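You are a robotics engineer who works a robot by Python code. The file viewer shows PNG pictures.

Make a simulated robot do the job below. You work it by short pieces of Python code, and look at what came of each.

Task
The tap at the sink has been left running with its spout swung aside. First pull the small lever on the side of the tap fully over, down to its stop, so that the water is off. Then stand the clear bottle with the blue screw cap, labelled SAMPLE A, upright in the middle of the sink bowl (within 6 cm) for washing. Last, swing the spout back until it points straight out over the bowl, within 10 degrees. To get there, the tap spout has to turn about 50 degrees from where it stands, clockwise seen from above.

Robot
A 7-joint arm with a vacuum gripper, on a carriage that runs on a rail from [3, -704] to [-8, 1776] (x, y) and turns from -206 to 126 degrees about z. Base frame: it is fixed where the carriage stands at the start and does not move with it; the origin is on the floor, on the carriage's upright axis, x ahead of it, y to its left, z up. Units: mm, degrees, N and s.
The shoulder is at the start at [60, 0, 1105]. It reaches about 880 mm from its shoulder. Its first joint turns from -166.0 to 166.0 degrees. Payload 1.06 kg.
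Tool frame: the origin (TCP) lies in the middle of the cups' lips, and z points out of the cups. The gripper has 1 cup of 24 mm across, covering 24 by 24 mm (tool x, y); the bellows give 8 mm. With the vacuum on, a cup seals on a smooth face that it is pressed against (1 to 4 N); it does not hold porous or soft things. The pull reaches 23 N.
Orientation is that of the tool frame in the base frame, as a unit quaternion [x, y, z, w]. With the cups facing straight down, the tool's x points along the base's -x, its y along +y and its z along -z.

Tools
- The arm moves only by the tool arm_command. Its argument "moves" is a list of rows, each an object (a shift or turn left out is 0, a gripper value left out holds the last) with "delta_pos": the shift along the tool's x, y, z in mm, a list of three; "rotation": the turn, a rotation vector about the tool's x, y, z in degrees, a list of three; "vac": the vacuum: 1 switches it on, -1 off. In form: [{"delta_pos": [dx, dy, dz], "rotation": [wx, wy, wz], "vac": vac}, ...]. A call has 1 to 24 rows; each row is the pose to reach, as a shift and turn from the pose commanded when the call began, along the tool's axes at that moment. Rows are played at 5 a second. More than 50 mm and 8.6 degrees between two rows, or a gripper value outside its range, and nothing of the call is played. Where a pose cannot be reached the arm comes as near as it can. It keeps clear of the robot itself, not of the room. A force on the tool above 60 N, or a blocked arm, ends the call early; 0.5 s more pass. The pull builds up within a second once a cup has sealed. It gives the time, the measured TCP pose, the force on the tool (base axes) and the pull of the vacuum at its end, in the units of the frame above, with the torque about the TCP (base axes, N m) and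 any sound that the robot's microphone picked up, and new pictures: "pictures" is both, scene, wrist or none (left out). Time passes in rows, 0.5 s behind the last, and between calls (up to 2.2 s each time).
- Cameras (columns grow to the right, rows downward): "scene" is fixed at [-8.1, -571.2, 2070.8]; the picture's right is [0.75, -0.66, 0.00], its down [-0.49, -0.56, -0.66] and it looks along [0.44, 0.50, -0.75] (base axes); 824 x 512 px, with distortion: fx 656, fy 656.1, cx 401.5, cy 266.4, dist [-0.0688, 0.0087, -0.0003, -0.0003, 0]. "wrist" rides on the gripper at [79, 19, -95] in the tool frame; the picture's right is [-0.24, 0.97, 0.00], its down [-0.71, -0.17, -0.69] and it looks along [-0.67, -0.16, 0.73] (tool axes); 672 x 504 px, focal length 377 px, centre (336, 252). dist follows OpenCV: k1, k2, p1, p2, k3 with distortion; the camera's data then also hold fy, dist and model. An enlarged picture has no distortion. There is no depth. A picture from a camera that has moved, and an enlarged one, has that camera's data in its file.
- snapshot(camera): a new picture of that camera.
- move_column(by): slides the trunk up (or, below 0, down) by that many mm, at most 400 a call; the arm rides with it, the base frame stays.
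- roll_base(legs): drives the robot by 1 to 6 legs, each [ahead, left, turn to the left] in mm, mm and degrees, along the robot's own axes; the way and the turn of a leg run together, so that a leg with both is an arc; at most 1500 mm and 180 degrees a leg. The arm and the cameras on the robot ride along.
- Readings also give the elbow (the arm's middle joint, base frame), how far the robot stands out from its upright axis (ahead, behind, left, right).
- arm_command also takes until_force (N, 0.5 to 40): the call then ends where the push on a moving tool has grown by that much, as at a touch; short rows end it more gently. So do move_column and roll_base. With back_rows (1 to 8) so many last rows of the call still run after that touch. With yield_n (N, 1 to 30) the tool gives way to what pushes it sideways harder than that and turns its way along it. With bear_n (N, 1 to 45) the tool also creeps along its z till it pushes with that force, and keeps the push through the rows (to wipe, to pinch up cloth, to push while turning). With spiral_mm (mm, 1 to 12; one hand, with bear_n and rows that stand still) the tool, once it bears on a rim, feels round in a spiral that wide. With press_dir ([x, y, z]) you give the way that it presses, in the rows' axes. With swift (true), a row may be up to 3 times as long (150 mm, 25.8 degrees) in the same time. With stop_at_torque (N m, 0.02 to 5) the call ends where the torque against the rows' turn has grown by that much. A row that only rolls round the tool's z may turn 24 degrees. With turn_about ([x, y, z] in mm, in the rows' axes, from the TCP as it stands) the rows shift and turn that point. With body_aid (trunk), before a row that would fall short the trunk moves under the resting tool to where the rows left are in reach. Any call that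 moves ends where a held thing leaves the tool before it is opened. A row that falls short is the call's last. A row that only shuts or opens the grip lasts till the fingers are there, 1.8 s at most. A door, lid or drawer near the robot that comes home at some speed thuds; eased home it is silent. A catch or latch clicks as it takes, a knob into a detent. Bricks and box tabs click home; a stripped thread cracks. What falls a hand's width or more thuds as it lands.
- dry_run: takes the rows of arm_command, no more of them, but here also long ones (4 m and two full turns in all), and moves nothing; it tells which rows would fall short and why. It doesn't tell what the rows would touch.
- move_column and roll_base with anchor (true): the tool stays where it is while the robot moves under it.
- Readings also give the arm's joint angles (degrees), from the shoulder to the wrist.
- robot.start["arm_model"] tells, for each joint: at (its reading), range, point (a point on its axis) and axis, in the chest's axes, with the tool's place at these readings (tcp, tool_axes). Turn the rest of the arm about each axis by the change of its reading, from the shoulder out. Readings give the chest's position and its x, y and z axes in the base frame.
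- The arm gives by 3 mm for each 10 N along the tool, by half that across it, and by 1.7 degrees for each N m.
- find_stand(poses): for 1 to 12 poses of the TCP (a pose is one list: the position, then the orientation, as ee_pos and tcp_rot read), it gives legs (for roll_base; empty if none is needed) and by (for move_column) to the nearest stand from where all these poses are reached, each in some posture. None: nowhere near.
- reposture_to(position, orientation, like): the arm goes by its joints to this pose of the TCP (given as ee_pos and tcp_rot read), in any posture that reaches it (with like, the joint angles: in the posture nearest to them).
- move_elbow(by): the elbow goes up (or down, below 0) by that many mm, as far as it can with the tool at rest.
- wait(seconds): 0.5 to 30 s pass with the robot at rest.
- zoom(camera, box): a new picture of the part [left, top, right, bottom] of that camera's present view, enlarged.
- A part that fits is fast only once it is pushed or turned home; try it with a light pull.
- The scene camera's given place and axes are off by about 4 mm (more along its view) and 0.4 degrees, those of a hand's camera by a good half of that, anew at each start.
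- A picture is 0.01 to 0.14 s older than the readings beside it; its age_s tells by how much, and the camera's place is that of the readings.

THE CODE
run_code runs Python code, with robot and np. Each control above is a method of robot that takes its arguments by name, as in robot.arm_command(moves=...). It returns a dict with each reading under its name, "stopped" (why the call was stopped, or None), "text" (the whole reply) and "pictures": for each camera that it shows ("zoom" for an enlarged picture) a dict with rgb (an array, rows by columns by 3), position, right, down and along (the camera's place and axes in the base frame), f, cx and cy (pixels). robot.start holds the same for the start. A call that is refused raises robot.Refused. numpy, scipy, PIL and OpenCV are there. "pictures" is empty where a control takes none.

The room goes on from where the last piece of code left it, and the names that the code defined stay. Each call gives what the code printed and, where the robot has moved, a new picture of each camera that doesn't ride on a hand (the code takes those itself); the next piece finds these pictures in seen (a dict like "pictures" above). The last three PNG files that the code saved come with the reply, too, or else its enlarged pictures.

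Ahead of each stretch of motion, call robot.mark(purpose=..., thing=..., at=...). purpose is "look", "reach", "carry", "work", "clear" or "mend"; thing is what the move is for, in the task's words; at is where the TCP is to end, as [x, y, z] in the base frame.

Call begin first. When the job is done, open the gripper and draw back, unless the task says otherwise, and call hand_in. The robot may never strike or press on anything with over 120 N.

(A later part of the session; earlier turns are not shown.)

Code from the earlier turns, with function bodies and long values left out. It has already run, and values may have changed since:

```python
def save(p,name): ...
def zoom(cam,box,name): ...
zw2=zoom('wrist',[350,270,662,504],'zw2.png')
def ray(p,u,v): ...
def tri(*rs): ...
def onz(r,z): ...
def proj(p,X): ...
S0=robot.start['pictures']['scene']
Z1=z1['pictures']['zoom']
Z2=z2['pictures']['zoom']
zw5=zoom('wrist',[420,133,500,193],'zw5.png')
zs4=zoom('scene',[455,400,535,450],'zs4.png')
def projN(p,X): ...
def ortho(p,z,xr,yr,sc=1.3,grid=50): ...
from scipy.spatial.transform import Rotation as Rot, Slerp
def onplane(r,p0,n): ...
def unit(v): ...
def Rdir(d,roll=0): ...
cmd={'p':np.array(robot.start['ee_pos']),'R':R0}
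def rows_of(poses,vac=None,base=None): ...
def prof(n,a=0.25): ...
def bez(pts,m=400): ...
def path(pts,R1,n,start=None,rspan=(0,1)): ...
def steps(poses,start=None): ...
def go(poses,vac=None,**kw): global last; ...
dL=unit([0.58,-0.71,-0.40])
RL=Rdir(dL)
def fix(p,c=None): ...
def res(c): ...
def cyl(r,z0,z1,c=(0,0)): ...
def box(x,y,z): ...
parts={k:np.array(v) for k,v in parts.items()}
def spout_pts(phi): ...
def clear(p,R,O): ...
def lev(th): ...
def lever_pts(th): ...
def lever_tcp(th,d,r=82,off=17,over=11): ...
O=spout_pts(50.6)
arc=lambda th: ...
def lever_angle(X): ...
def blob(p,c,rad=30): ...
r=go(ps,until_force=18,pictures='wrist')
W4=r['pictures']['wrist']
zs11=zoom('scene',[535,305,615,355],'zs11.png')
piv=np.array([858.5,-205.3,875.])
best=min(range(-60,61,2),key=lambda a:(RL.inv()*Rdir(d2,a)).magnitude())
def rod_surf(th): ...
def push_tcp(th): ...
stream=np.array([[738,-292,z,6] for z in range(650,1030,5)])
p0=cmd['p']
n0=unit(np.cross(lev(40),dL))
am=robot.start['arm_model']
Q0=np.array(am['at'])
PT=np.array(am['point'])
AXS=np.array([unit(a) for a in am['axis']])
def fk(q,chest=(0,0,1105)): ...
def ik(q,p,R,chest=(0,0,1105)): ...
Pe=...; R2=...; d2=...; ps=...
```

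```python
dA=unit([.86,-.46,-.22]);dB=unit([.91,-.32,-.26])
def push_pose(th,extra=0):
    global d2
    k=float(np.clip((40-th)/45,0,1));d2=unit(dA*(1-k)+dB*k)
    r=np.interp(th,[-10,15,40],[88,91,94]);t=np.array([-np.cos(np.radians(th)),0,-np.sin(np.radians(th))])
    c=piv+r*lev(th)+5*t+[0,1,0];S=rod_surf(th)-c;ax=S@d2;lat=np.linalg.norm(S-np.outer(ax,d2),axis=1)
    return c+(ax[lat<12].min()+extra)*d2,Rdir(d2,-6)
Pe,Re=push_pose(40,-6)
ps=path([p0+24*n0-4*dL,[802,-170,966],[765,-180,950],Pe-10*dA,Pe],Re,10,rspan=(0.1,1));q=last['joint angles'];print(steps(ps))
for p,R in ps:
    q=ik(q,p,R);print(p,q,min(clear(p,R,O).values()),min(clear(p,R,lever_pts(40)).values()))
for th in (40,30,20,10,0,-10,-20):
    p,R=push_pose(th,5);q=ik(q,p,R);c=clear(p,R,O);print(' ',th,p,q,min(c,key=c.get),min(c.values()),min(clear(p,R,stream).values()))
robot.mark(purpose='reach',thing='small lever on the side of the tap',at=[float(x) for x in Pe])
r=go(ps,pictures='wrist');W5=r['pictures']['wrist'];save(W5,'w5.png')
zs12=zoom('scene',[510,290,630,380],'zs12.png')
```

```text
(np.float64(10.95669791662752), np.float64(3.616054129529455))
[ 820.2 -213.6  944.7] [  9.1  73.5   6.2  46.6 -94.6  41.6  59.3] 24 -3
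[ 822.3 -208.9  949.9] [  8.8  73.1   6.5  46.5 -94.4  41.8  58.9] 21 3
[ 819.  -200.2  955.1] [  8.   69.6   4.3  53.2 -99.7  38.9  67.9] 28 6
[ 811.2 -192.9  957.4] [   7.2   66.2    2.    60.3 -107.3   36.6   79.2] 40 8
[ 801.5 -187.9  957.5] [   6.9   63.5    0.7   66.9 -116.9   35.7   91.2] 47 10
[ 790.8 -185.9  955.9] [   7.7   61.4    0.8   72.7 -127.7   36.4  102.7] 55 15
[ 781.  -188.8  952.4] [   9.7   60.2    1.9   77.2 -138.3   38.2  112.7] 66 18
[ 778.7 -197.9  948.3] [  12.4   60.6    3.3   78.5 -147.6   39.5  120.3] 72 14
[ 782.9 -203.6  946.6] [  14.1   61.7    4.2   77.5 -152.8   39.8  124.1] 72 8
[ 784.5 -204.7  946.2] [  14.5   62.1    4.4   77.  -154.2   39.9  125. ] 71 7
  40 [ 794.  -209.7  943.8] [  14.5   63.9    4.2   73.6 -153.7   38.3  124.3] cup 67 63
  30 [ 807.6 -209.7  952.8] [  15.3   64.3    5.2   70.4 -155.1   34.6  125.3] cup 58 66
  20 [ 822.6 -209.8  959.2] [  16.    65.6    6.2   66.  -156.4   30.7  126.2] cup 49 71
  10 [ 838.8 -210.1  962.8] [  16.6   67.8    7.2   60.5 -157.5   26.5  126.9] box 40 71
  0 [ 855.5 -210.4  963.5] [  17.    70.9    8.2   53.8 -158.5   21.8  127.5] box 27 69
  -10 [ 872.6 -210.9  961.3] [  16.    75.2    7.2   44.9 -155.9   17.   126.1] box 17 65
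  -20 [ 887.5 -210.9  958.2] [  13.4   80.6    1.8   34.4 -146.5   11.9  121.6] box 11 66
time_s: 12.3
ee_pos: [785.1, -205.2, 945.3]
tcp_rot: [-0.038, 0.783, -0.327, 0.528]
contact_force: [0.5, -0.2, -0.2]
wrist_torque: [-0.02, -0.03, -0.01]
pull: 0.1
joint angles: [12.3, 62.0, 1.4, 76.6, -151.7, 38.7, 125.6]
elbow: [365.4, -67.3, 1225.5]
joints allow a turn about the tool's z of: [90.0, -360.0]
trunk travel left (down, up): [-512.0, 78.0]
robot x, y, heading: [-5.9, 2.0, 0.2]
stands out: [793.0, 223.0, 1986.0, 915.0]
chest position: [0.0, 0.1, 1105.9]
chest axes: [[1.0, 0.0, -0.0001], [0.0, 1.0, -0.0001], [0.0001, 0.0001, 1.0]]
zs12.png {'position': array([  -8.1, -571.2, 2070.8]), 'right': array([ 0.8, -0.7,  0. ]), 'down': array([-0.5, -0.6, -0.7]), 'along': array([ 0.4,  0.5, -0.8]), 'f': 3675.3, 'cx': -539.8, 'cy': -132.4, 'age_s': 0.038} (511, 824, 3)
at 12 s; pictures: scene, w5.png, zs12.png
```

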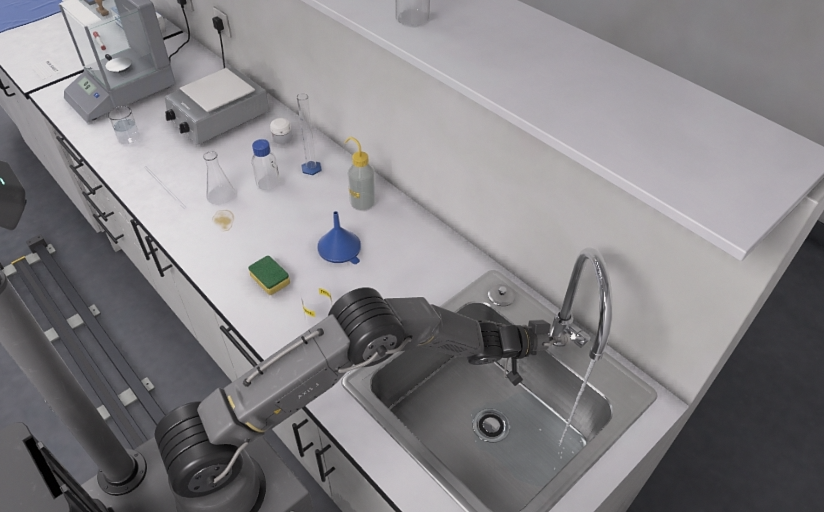

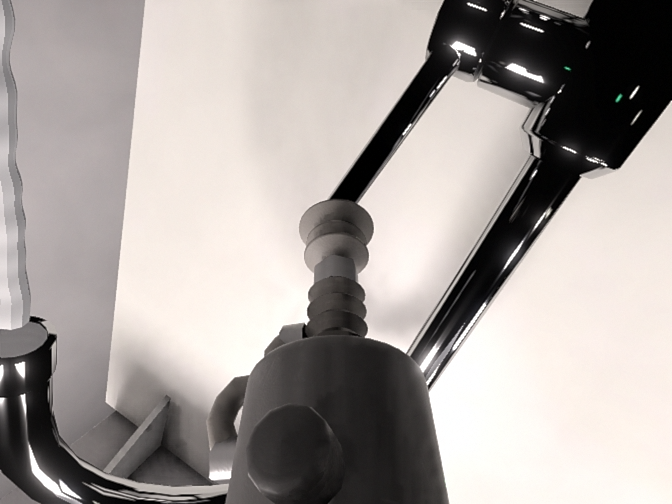

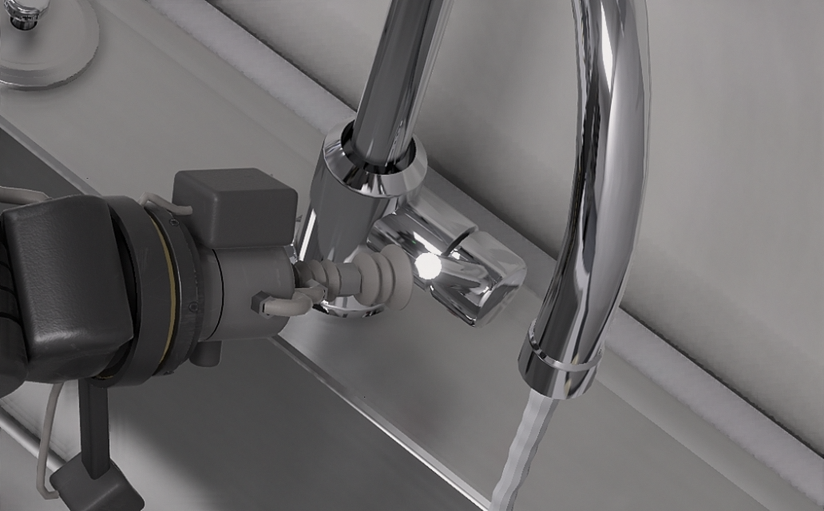

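```python
ps=[push_pose(40,e) for e in (-2,1.5)]+[push_pose(t,5) for t in np.linspace(40,-7,22)];print(steps(ps))
robot.mark(purpose='work',thing='small lever on the side of the tap',at=[float(x) for x in ps[-1][0]])
r=go(ps,until_force=11,pictures='wrist');W6=r['pictures']['wrist'];save(W6,'w6.png')
zs13=zoom('scene',[510,290,630,380],'zs13.png')
```

```text
(np.float64(3.999999999999917), np.float64(0.5520385328630489))
time_s: 15.9
ee_pos: [825.8, -213.4, 965.5]
tcp_rot: [-0.042, 0.789, -0.279, 0.545]
contact_force: [-3.1, -0.8, 7.3]
wrist_torque: [0.06, 0.16, 0.08]
pull: 0.2
joint angles: [15.1, 65.7, 4.3, 64.3, -155.3, 28.1, 126.7]
elbow: [368.4, -80.2, 1207.3]
joints allow a turn about the tool's z of: [100.0, -340.0]
trunk travel left (down, up): [-512.0, 78.0]
robot x, y, heading: [-5.9, 2.0, 0.2]
stands out: [828.0, 223.0, 1986.0, 915.0]
chest position: [-1.2, -1.1, 1104.8]
chest axes: [[1.0, 0.0001, 0.0008], [-0.0001, 1.0, -0.0001], [-0.0008, 0.0001, 1.0]]
stopped in row 15: the force on the tool changed by as much as was asked; the commanded pose now lies on the row's line, as far along as the tool got
zs13.png {'position': array([  -8.1, -571.2, 2070.8]), 'right': array([ 0.8, -0.7,  0. ]), 'down': array([-0.5, -0.6, -0.7]), 'along': array([ 0.4,  0.5, -0.8]), 'f': 3675.3, 'cx': -539.8, 'cy': -132.4, 'age_s': 0.017} (511, 824, 3)
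at 17 s; pictures: scene, w6.png, zs13.png
```

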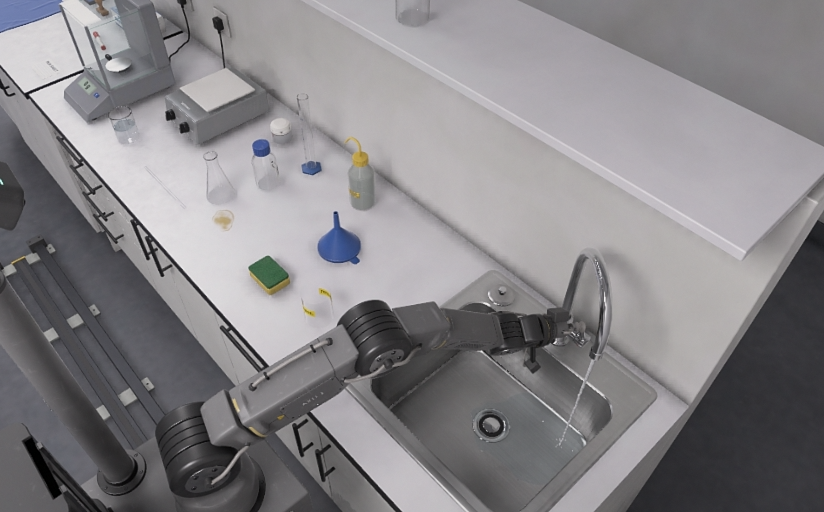

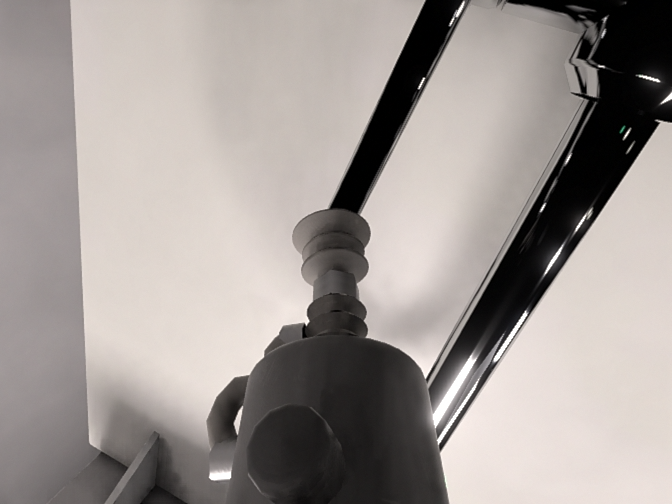

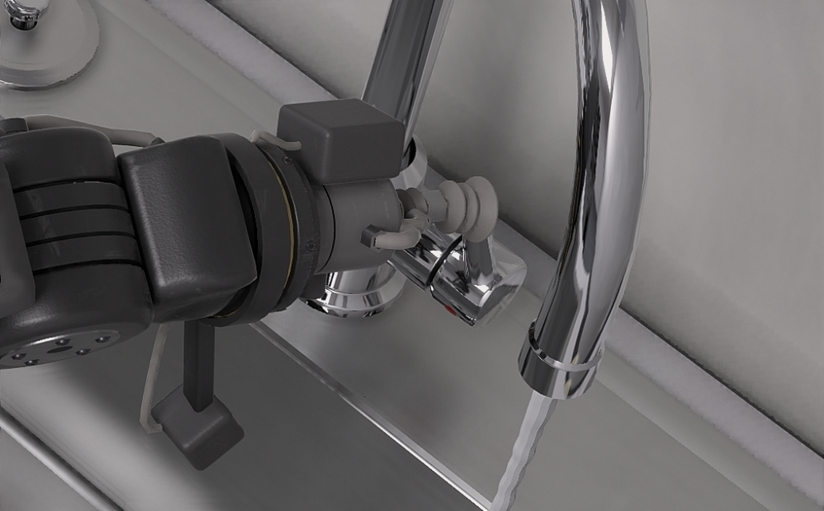

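```python
def fit_th(p,uvs):
    def f(th):
        l=lev(th);return sum((np.dot(piv-o,unit(np.cross(l,d))))**2 for o,d in [ray(fix(p),*uv) for uv in uvs])
    t=min(np.arange(-30,60,.25),key=f);return t,np.sqrt(f(t)/len(uvs))
print(fit_th(W5,[(346,200),(400,115)]),fit_th(W6,[(346,210),(400,95)]),fit_th(zs13,[(477,245),(479,262)]))
zs14=zoom('scene',[535,305,615,355],'zs14.png')
for th in (24,22,20,18,16):
    T=piv+101*lev(th);print(th,T,Rot.from_quat(last['tcp_rot']).inv().apply(T-last['ee_pos']),proj(fix(zs14),piv+60*lev(th)))
```

```text
(np.float64(38.0), np.float64(0.908040520969279)) (np.float64(22.0), np.float64(0.13245341806130217)) (np.float64(25.5), np.float64(0.053879661330615856))
zs14.png {'position': array([  -8.1, -571.2, 2070.8]), 'right': array([ 0.8, -0.7,  0. ]), 'down': array([-0.5, -0.6, -0.7]), 'along': array([ 0.4,  0.5, -0.8]), 'f': 6620.5, 'cx': -1351.0, 'cy': -391.1, 'age_s': 0.017} (511, 824, 3)
24 [ 817.5 -211.3  967.1] [ 1.2 -1.  -8.6] [484.5 277.6]
22 [ 820.7 -211.3  968.5] [-1.2 -0.9 -6. ] [490.9 270.5]
20 [ 824.  -211.3  969.7] [-3.6 -0.8 -3.4] [497.4 263.4]
18 [ 827.3 -211.3  970.9] [-5.9 -0.5 -0.8] [503.9 256.5]
16 [ 830.7 -211.3  971.9] [-8.1 -0.2  1.9] [510.3 249.8]
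at 17 s; pictures: zs14.png
```

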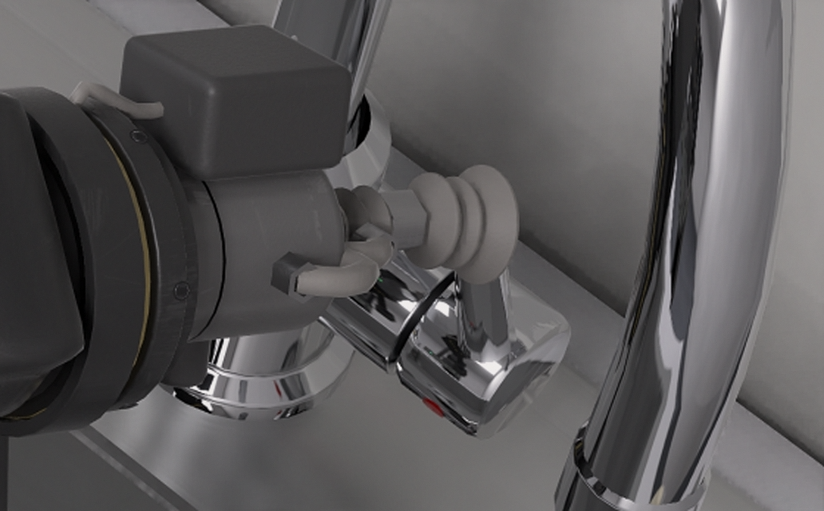

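```python
def push_pose2(th,extra=13):
    k=float(np.clip((40-th)/45,0.45,1));d=unit(dA*(1-k)+dB*k)
    t=np.array([-np.cos(np.radians(th)),0,-np.sin(np.radians(th))])
    return piv+87*lev(th)+5*t+[0,1.5,0]+extra*d,Rdir(d,-6)
Rk=push_pose2(24)[1]
ps=[(np.array(p,float),Rk) for p in ([821.5,-211.5,965],[819.5,-210.5,961],[820.5,-211,956.5],[823.5,-212,953],[828,-213.5,951])]+[push_pose2(t) for t in np.linspace(23,-9,19)]
print(steps(ps),ps[5][0],ps[-1][0],clear(*ps[-1],O))
robot.mark(purpose='work',thing='small lever on the side of the tap',at=[float(x) for x in ps[-1][0]])
r=go(ps,until_force=12,pictures='wrist');W7=r['pictures']['wrist'];save(W7,'w7.png')
zs15=zoom('scene',[520,290,630,380],'zs15.png')
```

```text
(np.float64(5.1478150704935), np.float64(0.6561803866107027)) [ 831.5 -214.2  949.9] [ 879.  -213.2  958.2] {'cup': 40, 'stem': 36, 'body': 25, 'box': 16, 'knob': 54, 'hose': 50, 'flange': 44, 'wrist': 61, 'cam': 54}
time_s: 18.1
ee_pos: [821.6, -212.5, 959.6]
tcp_rot: [-0.04, 0.787, -0.278, 0.55]
contact_force: [-5.1, 0.6, 2.3]
wrist_torque: [0.01, 0.07, 0.04]
pull: 0.0
joint angles: [16.1, 65.4, 5.6, 66.4, -157.6, 30.4, 128.3]
elbow: [365.9, -85.5, 1210.7]
joints allow a turn about the tool's z of: [90.0, -350.0]
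trunk travel left (down, up): [-512.0, 78.0]
robot x, y, heading: [-5.9, 2.1, 0.2]
stands out: [821.0, 223.0, 1986.0, 915.0]
chest position: [-0.9, -1.0, 1104.6]
chest axes: [[1.0, 0.0003, 0.0006], [-0.0003, 1.0, -0.0001], [-0.0006, 0.0001, 1.0]]
stopped in row 5: the force on the tool changed by as much as was asked; the commanded pose now lies on the row's line, as far along as the tool got
zs15.png {'position': array([  -8.1, -571.2, 2070.8]), 'right': array([ 0.8, -0.7,  0. ]), 'down': array([-0.5, -0.6, -0.7]), 'along': array([ 0.4,  0.5, -0.8]), 'f': 3678.8, 'cx': -568.9, 'cy': -133.0, 'age_s': 0.036} (511, 824, 3)
at 18 s; pictures: scene, w7.png, zs15.png
```

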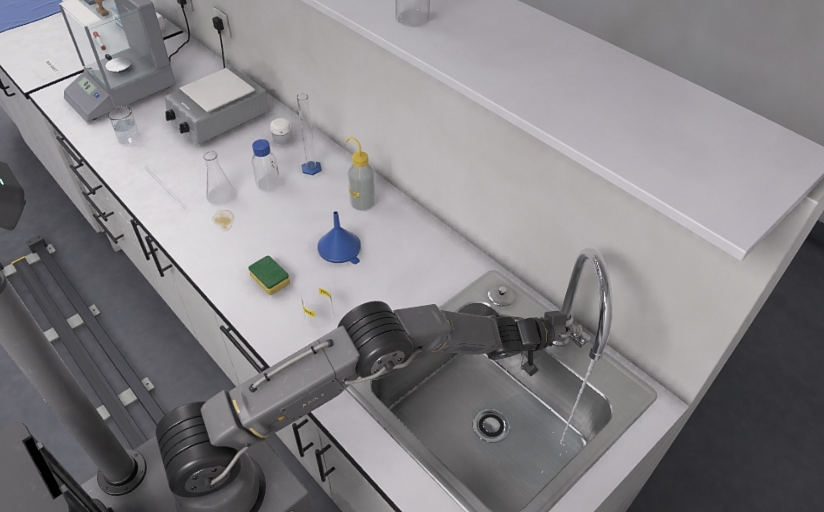

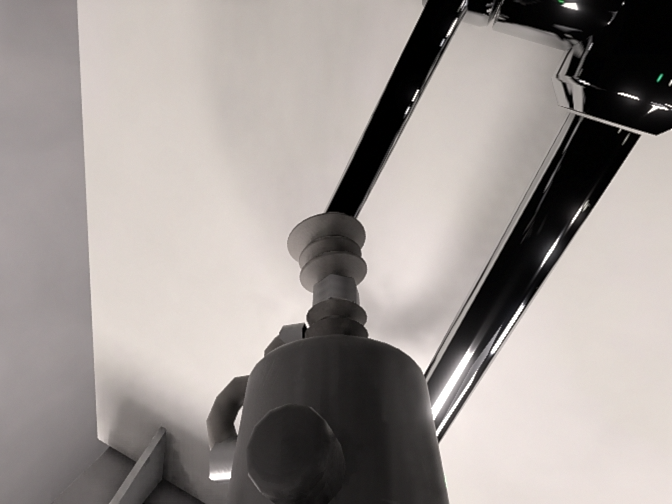

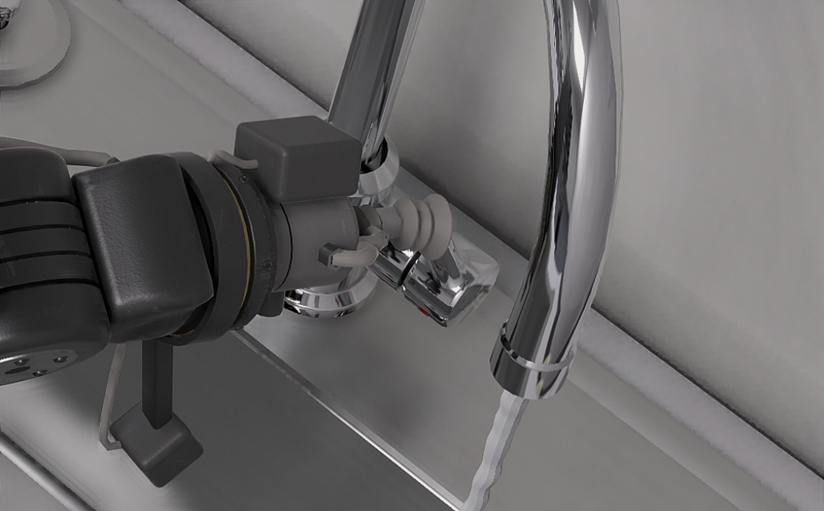

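```python
print(fit_th(W7,[(343,213),(400,100)]),fit_th(zs15,[(441,258),(448,268)]))
zs16=zoom('scene',[535,305,615,355],'zs16.png')
for th in (30,28,26,24):
    T=piv+101*lev(th);print(th,T,Rot.from_quat(last['tcp_rot']).inv().apply(T-last['ee_pos']),proj(fix(zs16),piv+55*lev(th)))
```

```text
(np.float64(27.0), np.float64(0.21113039837972183)) (np.float64(30.75), np.float64(0.33702607008760666))
zs16.png {'position': array([  -8.1, -571.2, 2070.8]), 'right': array([ 0.8, -0.7,  0. ]), 'down': array([-0.5, -0.6, -0.7]), 'along': array([ 0.4,  0.5, -0.8]), 'f': 6620.5, 'cx': -1351.0, 'cy': -391.1, 'age_s': 0.036} (511, 824, 3)
30 [ 808.1 -211.3  962.3] [  2.6  -3.6 -13.1] [467.4 304.5]
28 [ 811.2 -211.3  964. ] [ -0.1  -3.7 -10.8] [473.2 297.7]
26 [ 814.3 -211.3  965.6] [-2.6 -3.7 -8.4] [479.1 291. ]
24 [ 817.5 -211.3  967.1] [-5.1 -3.6 -5.9] [484.9 284.3]
at 18 s; pictures: zs16.png
```

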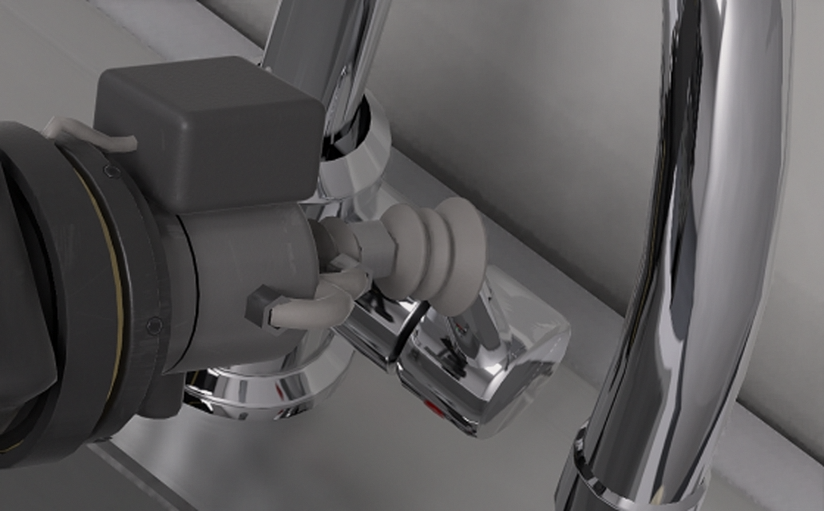

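```python
def push_pose3(th):
    k=float(np.clip((40-th)/35,0.5,1));d=unit(dA*(1-k)+dB*k)
    return piv+101.5*lev(th)+[0,1.5,0]+11.5*d,Rdir(d,-6)
ps=[push_pose3(t) for t in np.linspace(27,-10,24)]
print(steps(ps),ps[0][0],ps[-1][0],clear(*ps[-1],O))
robot.mark(purpose='work',thing='small lever on the side of the tap',at=[float(x) for x in ps[-1][0]])
r=go(ps,until_force=13,pictures='wrist');W8=r['pictures']['wrist'];save(W8,'w8.png')
zs17=zoom('scene',[520,290,630,380],'zs17.png')
```

```text
(np.float64(3.6357098526696072), np.float64(0.5091801683278958)) [ 822.7 -214.4  962.5] [ 886.6 -213.6  971.8] {'cup': 42, 'stem': 33, 'body': 22, 'box': 14, 'knob': 49, 'hose': 48, 'flange': 36, 'wrist': 56, 'cam': 52}
time_s: 23.0
ee_pos: [870.7, -215.8, 976.9]
tcp_rot: [-0.041, 0.796, -0.231, 0.558]
contact_force: [-6.0, -0.4, 3.7]
wrist_torque: [0.04, 0.18, -0.01]
pull: 0.0
joint angles: [15.9, 73.1, 5.9, 46.1, -154.0, 15.4, 125.3]
elbow: [377.5, -87.1, 1164.2]
joints allow a turn about the tool's z of: [130.0, -330.0]
trunk travel left (down, up): [-512.0, 78.0]
robot x, y, heading: [-5.9, 2.0, 0.2]
stands out: [869.0, 223.0, 1986.0, 915.0]
chest position: [-1.1, -1.1, 1104.7]
chest axes: [[1.0, 0.0003, 0.0007], [-0.0003, 1.0, -0.0001], [-0.0007, 0.0001, 1.0]]
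stopped in row 22: the force on the tool changed by as much as was asked; the commanded pose now lies on the row's line, as far along as the tool got
zs17.png {'position': array([  -8.1, -571.2, 2070.8]), 'right': array([ 0.8, -0.7,  0. ]), 'down': array([-0.5, -0.6, -0.7]), 'along': array([ 0.4,  0.5, -0.8]), 'f': 3678.8, 'cx': -568.9, 'cy': -133.0, 'age_s': 0.021} (511, 824, 3)
at 23 s; pictures: scene, w8.png, zs17.png
```

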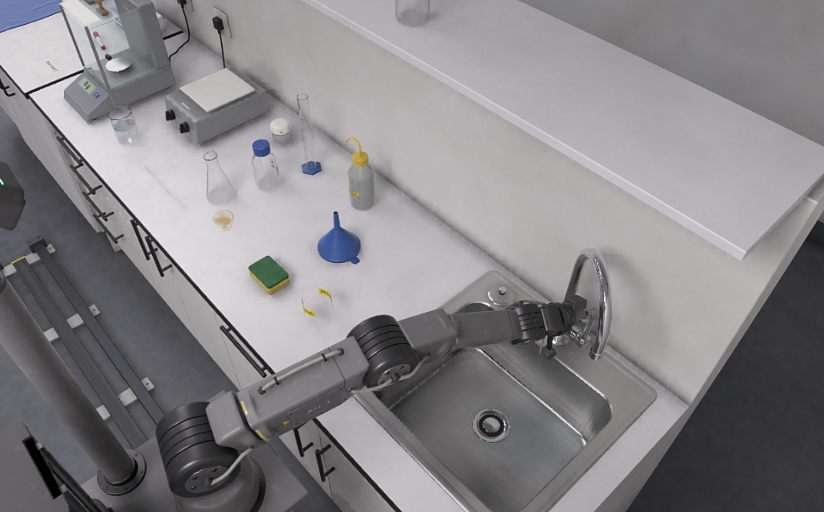

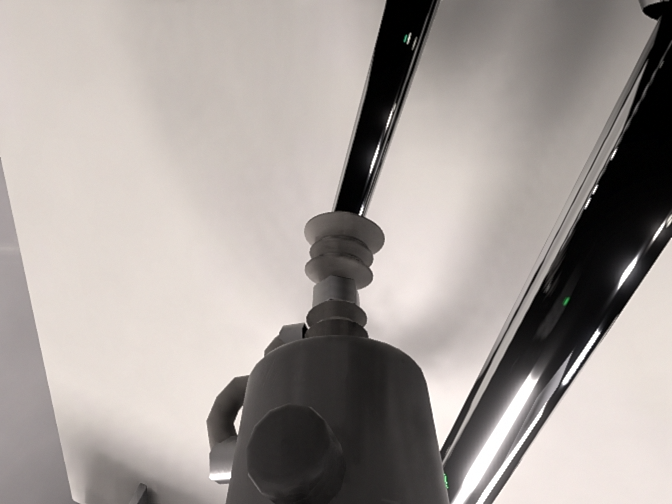

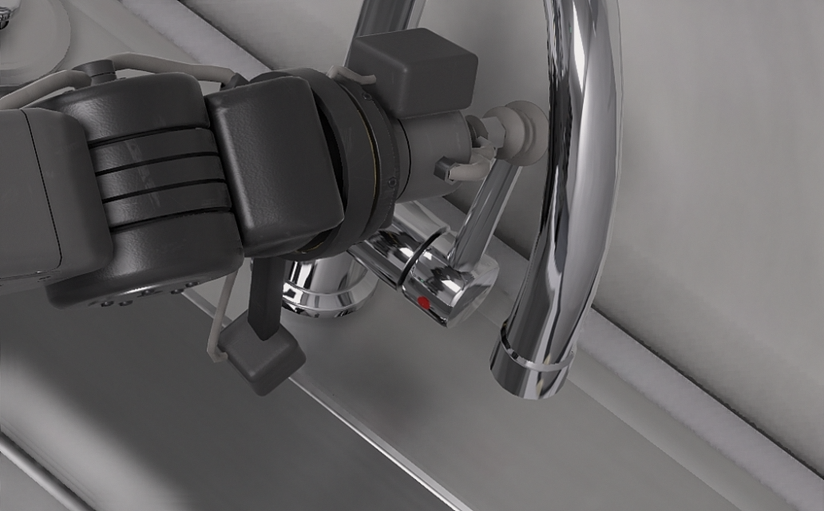

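```python
print(fit_th(W8,[(350,211),(388,90)]),fit_th(zs17,[(502,175),(480,225)]))
Sf=fix(S0);ZC=823
def stand(p,b,t):
    B=onz(ray(fix(p),*b),ZC);T,e=tri(ray(fix(p),*t),(B,np.array([0,0,1.])));return B,T[2].round(),e
print('bottle',stand(Z2,(408,382),(371,208)))
print('flask',stand(Z2,(187,441),(136,259)))
print('cylinder',stand(S0,(312,168),(302,97)))
print('wash',stand(S0,(363,203),(352,138)))
print('funnel',stand(S0,(339,245),(336,212)))
print('flag',stand(S0,(332,315),(325,291)))
zs18=zoom('scene',[235,130,300,200],'zs18.png')
zs19=zoom('scene',[100,60,460,330],'zs19.png')
```

```text
(np.float64(-7.5), np.float64(0.5761574764962475)) (np.float64(0.75), np.float64(0.145314561919888))
bottle (array([663.4, 766.7, 823. ]), np.float64(960.0), [0.7, 0.7])
flask (array([529.9, 811.5, 823. ]), np.float64(965.0), [0.2, 0.2])
cylinder (array([795.4, 733.6, 823. ]), np.float64(1070.0), [1.2, 1.2])
wash (array([811.2, 514.6, 823. ]), np.float64(1049.0), [9.1, 9.1])
funnel (array([660.5, 430.9, 823. ]), np.float64(942.0), [0.5, 0.5])
flag (array([504.4, 258.7, 823. ]), np.float64(915.0), [4.4, 4.4])
zs18.png {'position': array([  -8.1, -571.2, 2070.8]), 'right': array([ 0.8, -0.7,  0. ]), 'down': array([-0.5, -0.6, -0.7]), 'along': array([ 0.4,  0.5, -0.8]), 'f': 4738.3, 'cx': 1384.7, 'cy': 991.6, 'age_s': 0.021} (511, 824, 3)
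zs19.png {'position': array([  -8.1, -571.2, 2070.8]), 'right': array([ 0.8, -0.7,  0. ]), 'down': array([-0.5, -0.6, -0.7]), 'along': array([ 0.4,  0.5, -0.8]), 'f': 1217.7, 'cx': 642.9, 'cy': 391.0, 'age_s': 0.021} (511, 824, 3)
at 23 s; pictures: zs18.png, zs19.png
```

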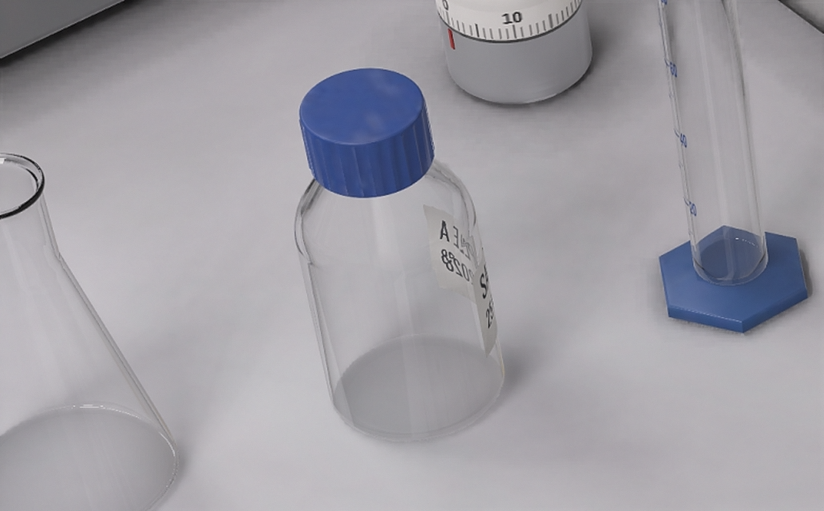

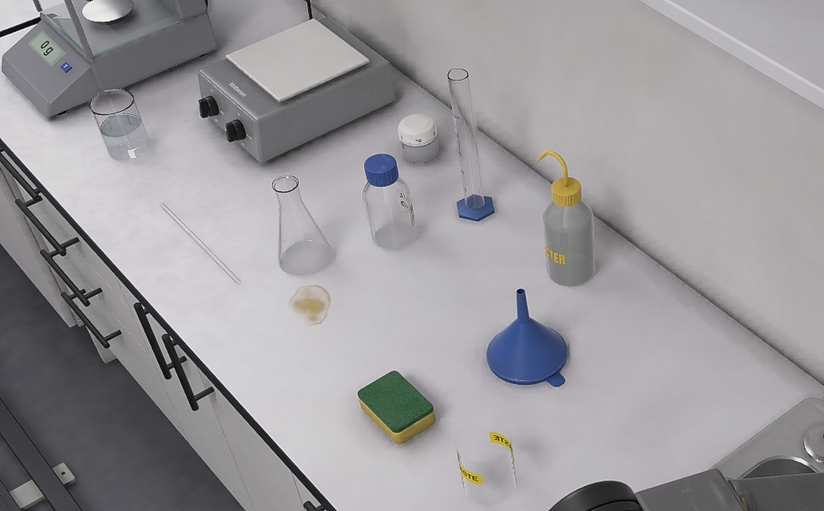

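```python
p0=cmd['p'].copy();Pw=np.array([655,150,1075.])
Rw=Rdir([0,0,-1],-6)
def path2(pts,Rs,ss,n):
    ps=path(pts,Rs[-1],n);sl=Slerp([0]+ss,Rot.concatenate([cmd['R']]+Rs))
    return [(p,sl(s)) for (p,_),s in zip(ps,prof(n))]
for Rs,ss in [([cmd['R'],Rw],[0.1,1]),([cmd['R'],Rdir([.55,-.45,-.7],-6),Rw],[0.08,0.55,1])]:
    ps=path2([p0-130*dB,[670,-100,1060],Pw],Rs,ss,20);q=last['joint angles'];print(steps(ps))
    for p,R in ps:
        q=ik(q,p,R);c=clear(p,R,O);print(p,q,min(c,key=c.get),min(c.values()))
    print(robot.dry_run(moves=rows_of(ps))['text'])
```

```text
(np.float64(30.501814098148703), np.float64(5.371236737979159))
[ 867.8 -214.8  977.7] [  16.3   72.     6.7   48.1 -155.1   16.3  125.9] box 23
[ 860.3 -212.   979.9] [  17.    69.8    7.9   52.3 -157.    18.3  126.8] box 25
[ 845.6 -206.2  984.4] [  18.1   66.     9.5   59.6 -159.4   21.7  128.3] box 34
[ 824.2 -196.5  991.5] [  18.7   60.7   10.3   68.5 -159.9   24.4  129.2] cup 37
[ 799.5 -182.9 1000.4] [  17.    54.2    7.8   76.2 -154.1   20.9  126.9] cup 48
[ 775.6 -166.4 1009.8] [  13.2   48.3    3.2   82.3 -146.6   15.8  123.9] cup 65
[ 753.9 -147.2 1019.1] [   5.7   43.4   -5.6   86.6 -137.     8.9  120.4] cup 85
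[ 734.5 -125.3 1028. ] [  -7.8   41.2  -22.    89.5 -128.2   -1.   120.4] cup 106
[ 717.7 -101.2 1036.2] [ -20.8   41.8  -37.6   90.9 -128.6  -11.8  128.3] cup 127
[ 703.6  -75.3 1043.6] [ -29.    42.6  -46.6   91.  -132.4  -21.   136.4] cup 149
[ 691.8  -47.9 1050.1] [ -34.3   43.3  -51.8   89.9 -136.1  -29.5  143. ] cup 171
[ 682.1  -19.6 1055.8] [ -37.8   44.   -54.6   87.6 -139.   -37.8  148.4] cup 194
[ 674.2    9.5 1060.7] [ -39.8   44.9  -55.8   84.3 -141.2  -45.9  153. ] hose 216
[ 668.    39.  1064.9] [ -40.7   46.   -55.9   80.1 -142.6  -54.1  157. ] hose 235
[ 663.    68.9 1068.4] [ -40.6   47.6  -55.    74.9 -143.2  -62.2  160.8] hose 255
[ 659.3   98.1 1071.2] [ -39.7   49.5  -53.6   68.9 -143.   -70.1  164.3] hose 276
[ 657.   122.5 1073.2] [ -38.4   51.6  -52.    63.  -142.5  -76.8  167.3] wrist 289
[ 655.7  138.7 1074.3] [ -37.2   53.2  -50.9   58.6 -141.8  -81.2  169.5] wrist 298
[ 655.2  146.9 1074.8] [ -36.5   54.1  -50.2   56.1 -141.4  -83.5  170.6] wrist 302
[ 655.  150. 1075.] [ -36.2   54.5  -50.    55.1 -141.2  -84.4  171.1] wrist 304
every row is in reach
(np.float64(30.501814098148703), np.float64(6.568466616186451))
[ 867.8 -214.8  977.7] [  16.3   72.     6.7   48.1 -155.1   16.3  125.9] box 23
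[ 860.3 -212.   979.9] [  17.    69.8    7.9   52.3 -157.    18.3  126.8] box 25
[ 845.6 -206.2  984.4] [  18.1   66.     9.5   59.6 -159.4   21.7  128.3] box 34
[ 824.2 -196.5  991.5] [  17.2   60.4    8.1   68.  -156.3   23.   127.2] cup 37
[ 799.5 -182.9 1000.4] [  13.3   54.2    3.3   75.7 -147.7   21.1  122.8] cup 48
[ 775.6 -166.4 1009.8] [   7.1   48.9   -3.5   81.9 -136.7   17.9  116.9] cup 65
[ 753.9 -147.2 1019.1] [  -2.5   45.1  -14.2   86.4 -121.1   13.   107.6] cup 85
[ 734.5 -125.3 1028. ] [-14.8  43.7 -27.8  89.3 -85.7   7.5  79. ] cup 106
[ 717.7 -101.2 1036.2] [ -8.6  38.4 -14.4  90.8 -70.5  18.   57.3] cup 127
[ 703.6  -75.3 1043.6] [ -6.7  35.9  -7.4  90.8 -62.2  26.6  47.1] cup 149
[ 691.8  -47.9 1050.1] [ -5.7  34.5  -2.   89.5 -55.   34.3  39.5] cup 172
[ 682.1  -19.6 1055.8] [ -3.   33.8   4.3  87.1 -46.1  40.5  31.1] cup 195
[ 674.2    9.5 1060.7] [ -1.4  34.2   9.2  83.7 -38.7  47.   25.2] cup 218
[ 668.    39.  1064.9] [ -0.7  35.6  13.   79.3 -32.5  53.8  21.1] hose 239
[ 663.    68.9 1068.4] [ -0.6  37.9  16.2  74.  -27.4  60.7  18.4] hose 258
[ 659.3   98.1 1071.2] [ -1.2  40.9  18.7  68.1 -23.1  67.4  16.8] hose 278
[ 657.   122.5 1073.2] [ -2.   43.9  20.5  62.4 -19.9  73.   16.1] hose 294
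[ 655.7  138.7 1074.3] [ -2.8  46.2  21.6  58.3 -18.   76.8  15.9] wrist 300
[ 655.2  146.9 1074.8] [ -3.2  47.5  22.2  56.  -17.1  78.8  15.9] wrist 303
[ 655.  150. 1075.] [ -3.4  48.   22.4  55.1 -16.7  79.5  15.9] wrist 304
every row is in reach
at 23 s; pictures: scene
```

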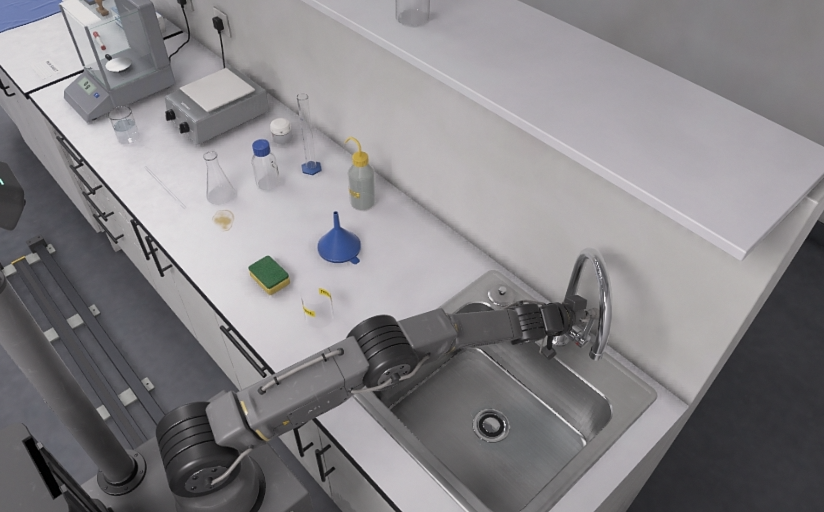

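```python
ps=path2([p0-130*dB+[0,0,20],[670,-100,1065],Pw],[cmd['R'],Rdir([.6,-.6,-.53],-6),Rw],[0.08,0.46,1],20);q=last['joint angles'];print(steps(ps))
ok=True
for p,R in ps:
    q=ik(q,p,R);c=clear(p,R,O);print(p,q,min(c,key=c.get),min(c.values()));ok&=q[5]>14 and min(c.values())>18
if ok:
    robot.mark(purpose='clear',thing='small lever on the side of the tap',at=[float(x) for x in Pw])
    r=go(ps,pictures='wrist');W9=r['pictures']['wrist'];save(W9,'w9.png')
    zs20=zoom('scene',[520,290,630,380],'zs20.png')
```

```text
(np.float64(30.620241159827263), np.float64(6.989234623129028))
[ 867.9 -214.8  978.2] [  16.3   72.     6.6   48.1 -155.    16.3  125.8] box 23
[ 860.8 -212.2  981.4] [  16.9   69.8    7.8   52.2 -156.8   18.1  126.7] box 25
[ 846.6 -206.6  987.8] [  17.9   65.8    9.3   59.3 -159.    21.2  128.1] box 34
[ 825.8 -197.3  997.2] [  16.    60.1    6.6   67.6 -154.1   22.9  125.8] cup 37
[ 801.5 -184.1 1008. ] [  10.3   54.2   -0.3   75.  -142.2   22.1  119. ] cup 46
[ 777.7 -168.  1018.6] [   2.8   49.4   -8.1   80.9 -127.7   20.7  109.3] cup 63
[ 755.8 -149.  1028.3] [  -4.8   46.   -14.8   85.1 -109.6   20.1   94.5] cup 82
[ 736.1 -127.3 1037.1] [ -8.4  42.9 -15.1  87.7 -92.4  24.2  76.9] cup 104
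[ 718.9 -103.1 1044.7] [ -9.7  40.4 -11.7  88.8 -81.5  31.5  64.2] cup 126
[ 704.4  -77.  1051.2] [ -8.6  37.7  -6.5  88.9 -71.1  36.3  52.9] cup 148
[ 692.3  -49.4 1056.6] [ -5.8  35.5  -0.2  87.9 -60.4  40.2  42.3] cup 171
[ 682.4  -20.8 1061.1] [ -3.5  34.7   5.4  85.7 -51.   45.1  34. ] cup 194
[ 674.4    8.6 1064.9] [ -1.8  35.   10.3  82.4 -43.   50.7  27.7] cup 217
[ 668.1   38.4 1067.9] [ -0.8  36.3  14.3  78.1 -36.2  56.6  23.2] hose 240
[ 663.1   68.5 1070.4] [ -0.5  38.5  17.7  73.1 -30.4  62.8  20. ] hose 259
[ 659.4   97.9 1072.4] [ -0.7  41.4  20.4  67.4 -25.6  68.9  18.1] hose 278
[ 657.   122.3 1073.8] [ -1.3  44.4  22.5  62.  -22.   73.9  17.1] hose 294
[ 655.7  138.7 1074.5] [ -1.9  46.6  23.7  58.1 -19.8  77.4  16.8] wrist 300
[ 655.2  146.8 1074.9] [ -2.2  47.8  24.3  56.  -18.8  79.1  16.7] wrist 303
[ 655.  150. 1075.] [ -2.4  48.3  24.6  55.2 -18.4  79.8  16.6] wrist 304
time_s: 27.4
ee_pos: [657.7, 150.1, 1072.7]
tcp_rot: [-0.053, 0.999, 0.0, -0.001]
contact_force: [-0.1, 0.6, -0.2]
wrist_torque: [-0.01, -0.04, 0.03]
pull: 0.0
joint angles: [-3.8, 48.7, 21.8, 54.2, -16.6, 79.7, 15.6]
elbow: [330.4, 32.7, 1294.0]
joints allow a turn about the tool's z of: [170.0, -200.0]
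trunk travel left (down, up): [-512.0, 78.0]
robot x, y, heading: [-5.9, 2.0, 0.2]
stands out: [707.0, 223.0, 1986.0, 915.0]
chest position: [-0.4, -0.7, 1104.3]
chest axes: [[1.0, 0.0, -0.0002], [0.0, 1.0, 0.0001], [0.0002, -0.0001, 1.0]]
zs20.png {'position': array([  -8.1, -571.2, 2070.8]), 'right': array([ 0.8, -0.7,  0. ]), 'down': array([-0.5, -0.6, -0.7]), 'along': array([ 0.4,  0.5, -0.8]), 'f': 3678.8, 'cx': -568.9, 'cy': -133.0, 'age_s': 0.04} (511, 824, 3)
at 27 s; pictures: scene, w9.png, zs20.png
```

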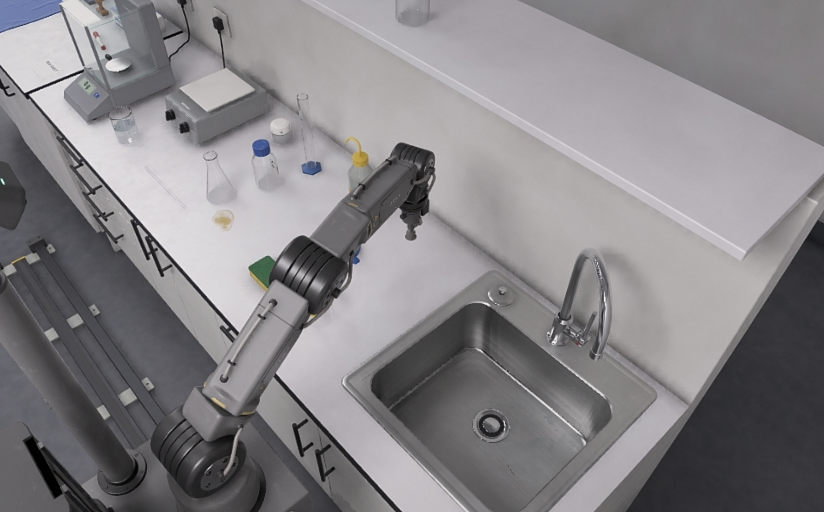

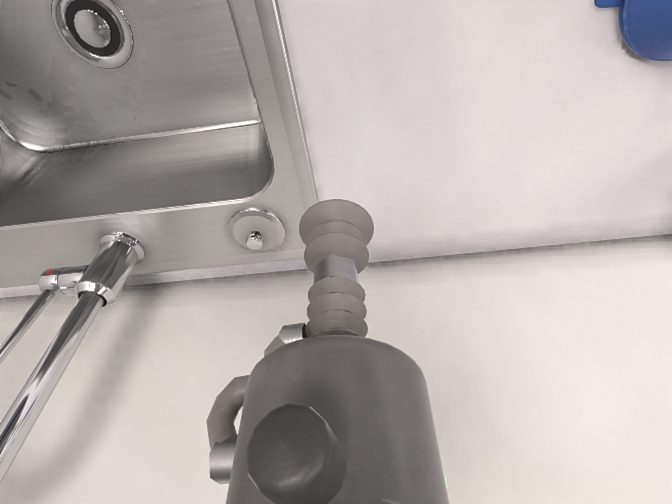

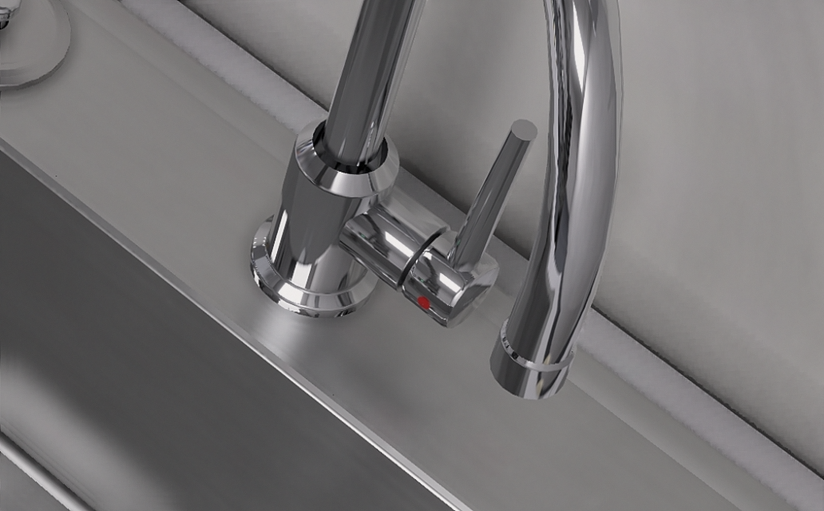

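```python
for th in (-2,0,2):print(th,proj(fix(zs20),piv+101*lev(th)))
print('drain',tri(ray(fix(zs4),373,254),ray(fix(zw5),340,270),ray(fix(W9),92,28)),'knob',tri(ray(fix(Z1),111,202),ray(fix(zw2),502,44),ray(fix(W9),254,244)))
before=np.array(last['ee_pos']);b0=np.array(last['robot x, y, heading'])
robot.mark(purpose='reach',thing='clear bottle with the blue screw cap, labelled SAMPLE A',at=[663,767,960])
last=robot.roll_base(legs=[[0,612,0]]);print(last['text'])
W10=robot.snapshot(camera='wrist')['pictures']['wrist'];save(W10,'w10.png')
zs21=zoom('scene',[215,75,315,200],'zs21.png')
```

```text
-2 [527.7 130.1]
0 [522.  134.9]
2 [516.2 140. ]
drain (array([ 654.6, -146.8,  654.6]), [0.3, 0.5, 0.2]) knob (array([853.1,  28.8, 846.7]), [1.0, 0.8, 1.8])
time_s: 31.1
ee_pos: [655.8, 770.5, 1072.1]
tcp_rot: [-0.051, 0.999, -0.001, 0.001]
contact_force: [-0.6, -0.5, 0.4]
wrist_torque: [-0.02, -0.01, -0.01]
pull: 0.0
joint angles: [-3.8, 48.6, 21.8, 54.4, -16.6, 79.5, 15.6]
elbow: [326.4, 653.4, 1296.4]
trunk travel left (down, up): [-511.0, 79.0]
robot x, y, heading: [-3.5, 623.4, -0.3]
stands out: [707.0, 223.0, 1365.0, 1537.0]
chest position: [-2.7, 621.7, 1104.4]
chest axes: [[1.0, -0.0032, 0.0], [0.0032, 1.0, -0.0001], [0.0, 0.0001, 1.0]]
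zs21.png {'position': array([  -8.1, -571.2, 2070.8]), 'right': array([ 0.8, -0.7,  0. ]), 'down': array([-0.5, -0.6, -0.7]), 'along': array([ 0.4,  0.5, -0.8]), 'f': 2640.0, 'cx': 965.7, 'cy': 778.4, 'age_s': 0.043} (511, 824, 3)
at 31 s; pictures: scene, w10.png, zs21.png
```

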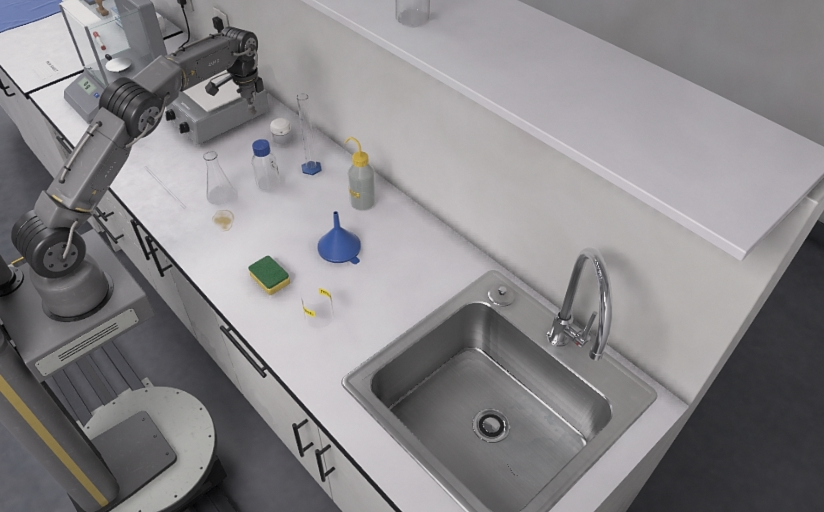

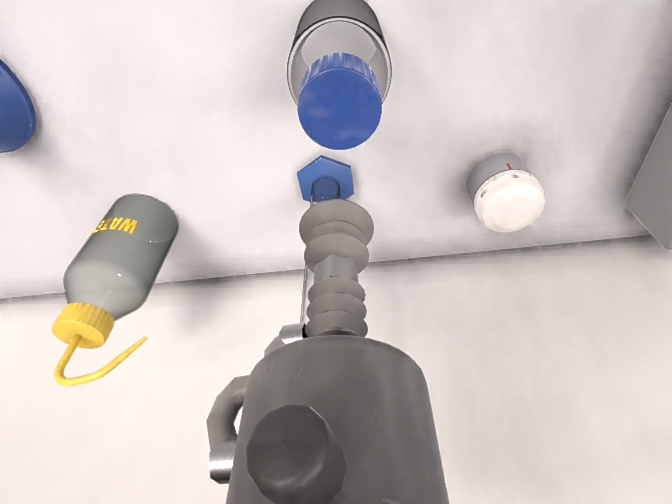

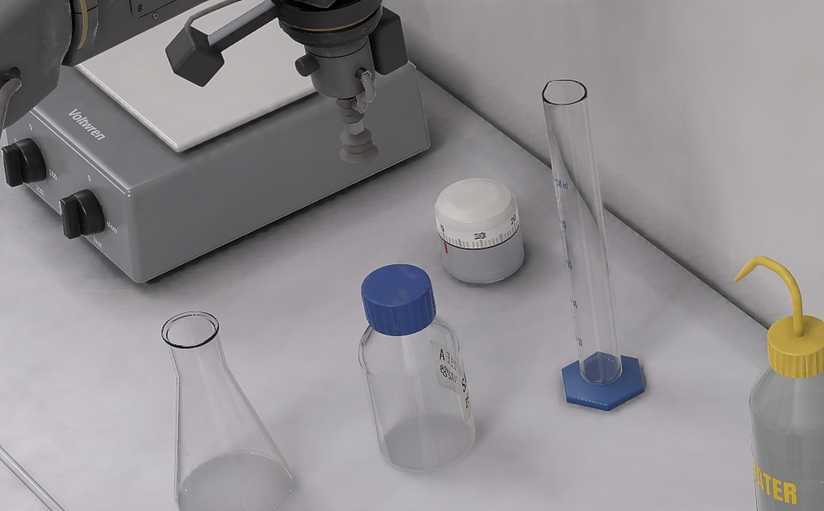

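```python
zw9=zoom('wrist',[260,40,420,160],'zw9.png')
print('tcp proj',proj(fix(zs21),last['ee_pos']),'seen (359,151)')
print(tri(ray(fix(W10),339.5,108),ray(fix(zs21),396,285)))
print(tri(ray(fix(W10),339.5,108),ray(fix(zs18),363,106)))
Rt=Rot.from_quat(last['tcp_rot']);print(Rt.inv().apply(W10['position']-last['ee_pos']),W10['position'],zw9['position'])
print('hex base',tri(ray(fix(W10),326,183),ray(fix(zs21),603,378)))
```

```text
zw9.png {'position': array([ 574.6,  780.9, 1166.1]), 'right': array([ 0.1,  1. , -0. ]), 'down': array([ 0.7, -0.1,  0.7]), 'along': array([ 0.7, -0.1, -0.7]), 'f': 1582.7, 'cx': 319.2, 'cy': 890.4, 'age_s': 0.025} (504, 672, 3)
tcp proj [357.  146.8] seen (359,151)
(array([663.3, 771.2, 956.3]), [0.8, 0.8])
(array([663.5, 771.2, 956.1]), [0.9, 0.9])
[ 79.5  18.4 -94.2] [ 574.6  780.9 1166.1] [ 574.6  780.9 1166.1]
hex base (array([798.6, 740.3, 820.3]), [0.1, 0.1])
at 31 s; pictures: zw9.png
```

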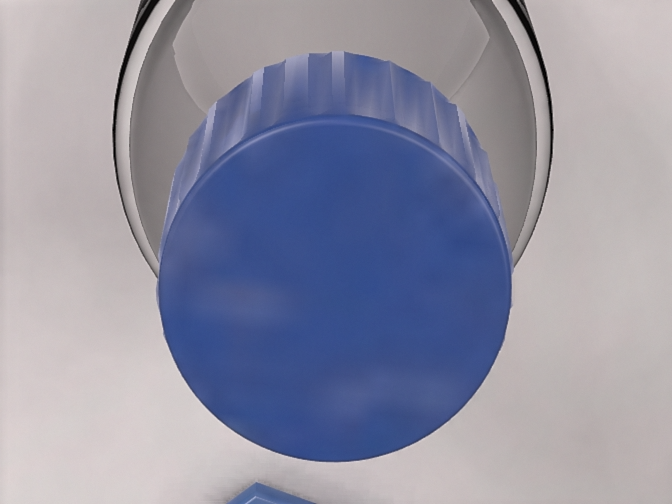

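```python
cmd['p']=np.array(last['ee_pos']);cmd['R']=Rot.from_quat([-0.052,0.9986,0,0])
cap=np.array([663.4,771.0,957.])
robot.mark(purpose='reach',thing='clear bottle with the blue screw cap, labelled SAMPLE A',at=[float(x) for x in cap])
Rg=cmd['R']
ps=path([cap+[0,0,60],cap+[0,0,9]],Rg,6);print(steps(ps))
r=go(ps)
ps=[(cap+[0,0,z],Rg) for z in np.arange(6,-12.1,-2)]
r=go(ps,vac=1,until_force=3,pictures='wrist');W11=r['pictures']['wrist'];save(W11,'w11.png')
zs22=zoom('scene',[215,95,315,200],'zs22.png')
```

```text
(np.float64(23.08617686001258), np.float64(0.0))
time_s: 32.8
ee_pos: [662.3, 771.6, 964.6]
tcp_rot: [-0.051, 0.999, -0.001, 0.001]
contact_force: [-0.1, 0.4, 0.1]
wrist_torque: [-0.01, -0.04, -0.01]
pull: 0.0
joint angles: [-4.1, 55.4, 19.7, 59.8, -17.6, 67.5, 16.4]
elbow: [347.7, 653.2, 1264.3]
joints allow a turn about the tool's z of: [170.0, -200.0]
trunk travel left (down, up): [-511.0, 79.0]
robot x, y, heading: [-3.5, 623.7, -0.3]
stands out: [715.0, 223.0, 1365.0, 1537.0]
chest position: [-2.7, 622.0, 1104.4]
chest axes: [[1.0, -0.0032, 0.0], [0.0032, 1.0, 0.0], [0.0, 0.0, 1.0]]
time_s: 34.0
ee_pos: [662.9, 771.6, 960.3]
tcp_rot: [-0.051, 0.999, -0.001, 0.001]
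contact_force: [0.6, 0.5, -0.7]
wrist_torque: [-0.01, -0.01, 0.0]
pull: 23.0
joint angles: [-4.1, 55.7, 19.6, 59.9, -17.6, 67.0, 16.4]
elbow: [348.9, 653.6, 1259.7]
joints allow a turn about the tool's z of: [170.0, -200.0]
trunk travel left (down, up): [-511.0, 79.0]
robot x, y, heading: [-3.5, 623.7, -0.3]
stands out: [715.0, 223.0, 1365.0, 1537.0]
chest position: [-2.7, 622.0, 1104.3]
chest axes: [[1.0, -0.0032, 0.0], [0.0032, 1.0, 0.0], [0.0, 0.0, 1.0]]
stopped in row 4: the force on the tool changed by as much as was asked; the commanded pose now lies on the row's line, as far along as the tool got
zs22.png {'position': array([  -8.1, -571.2, 2070.8]), 'right': array([ 0.8, -0.7,  0. ]), 'down': array([-0.5, -0.6, -0.7]), 'along': array([ 0.4,  0.5, -0.8]), 'f': 3144.6, 'cx': 1071.1, 'cy': 829.5, 'age_s': 0.023} (511, 824, 3)
at 34 s; pictures: scene, w11.png, zs22.png
```

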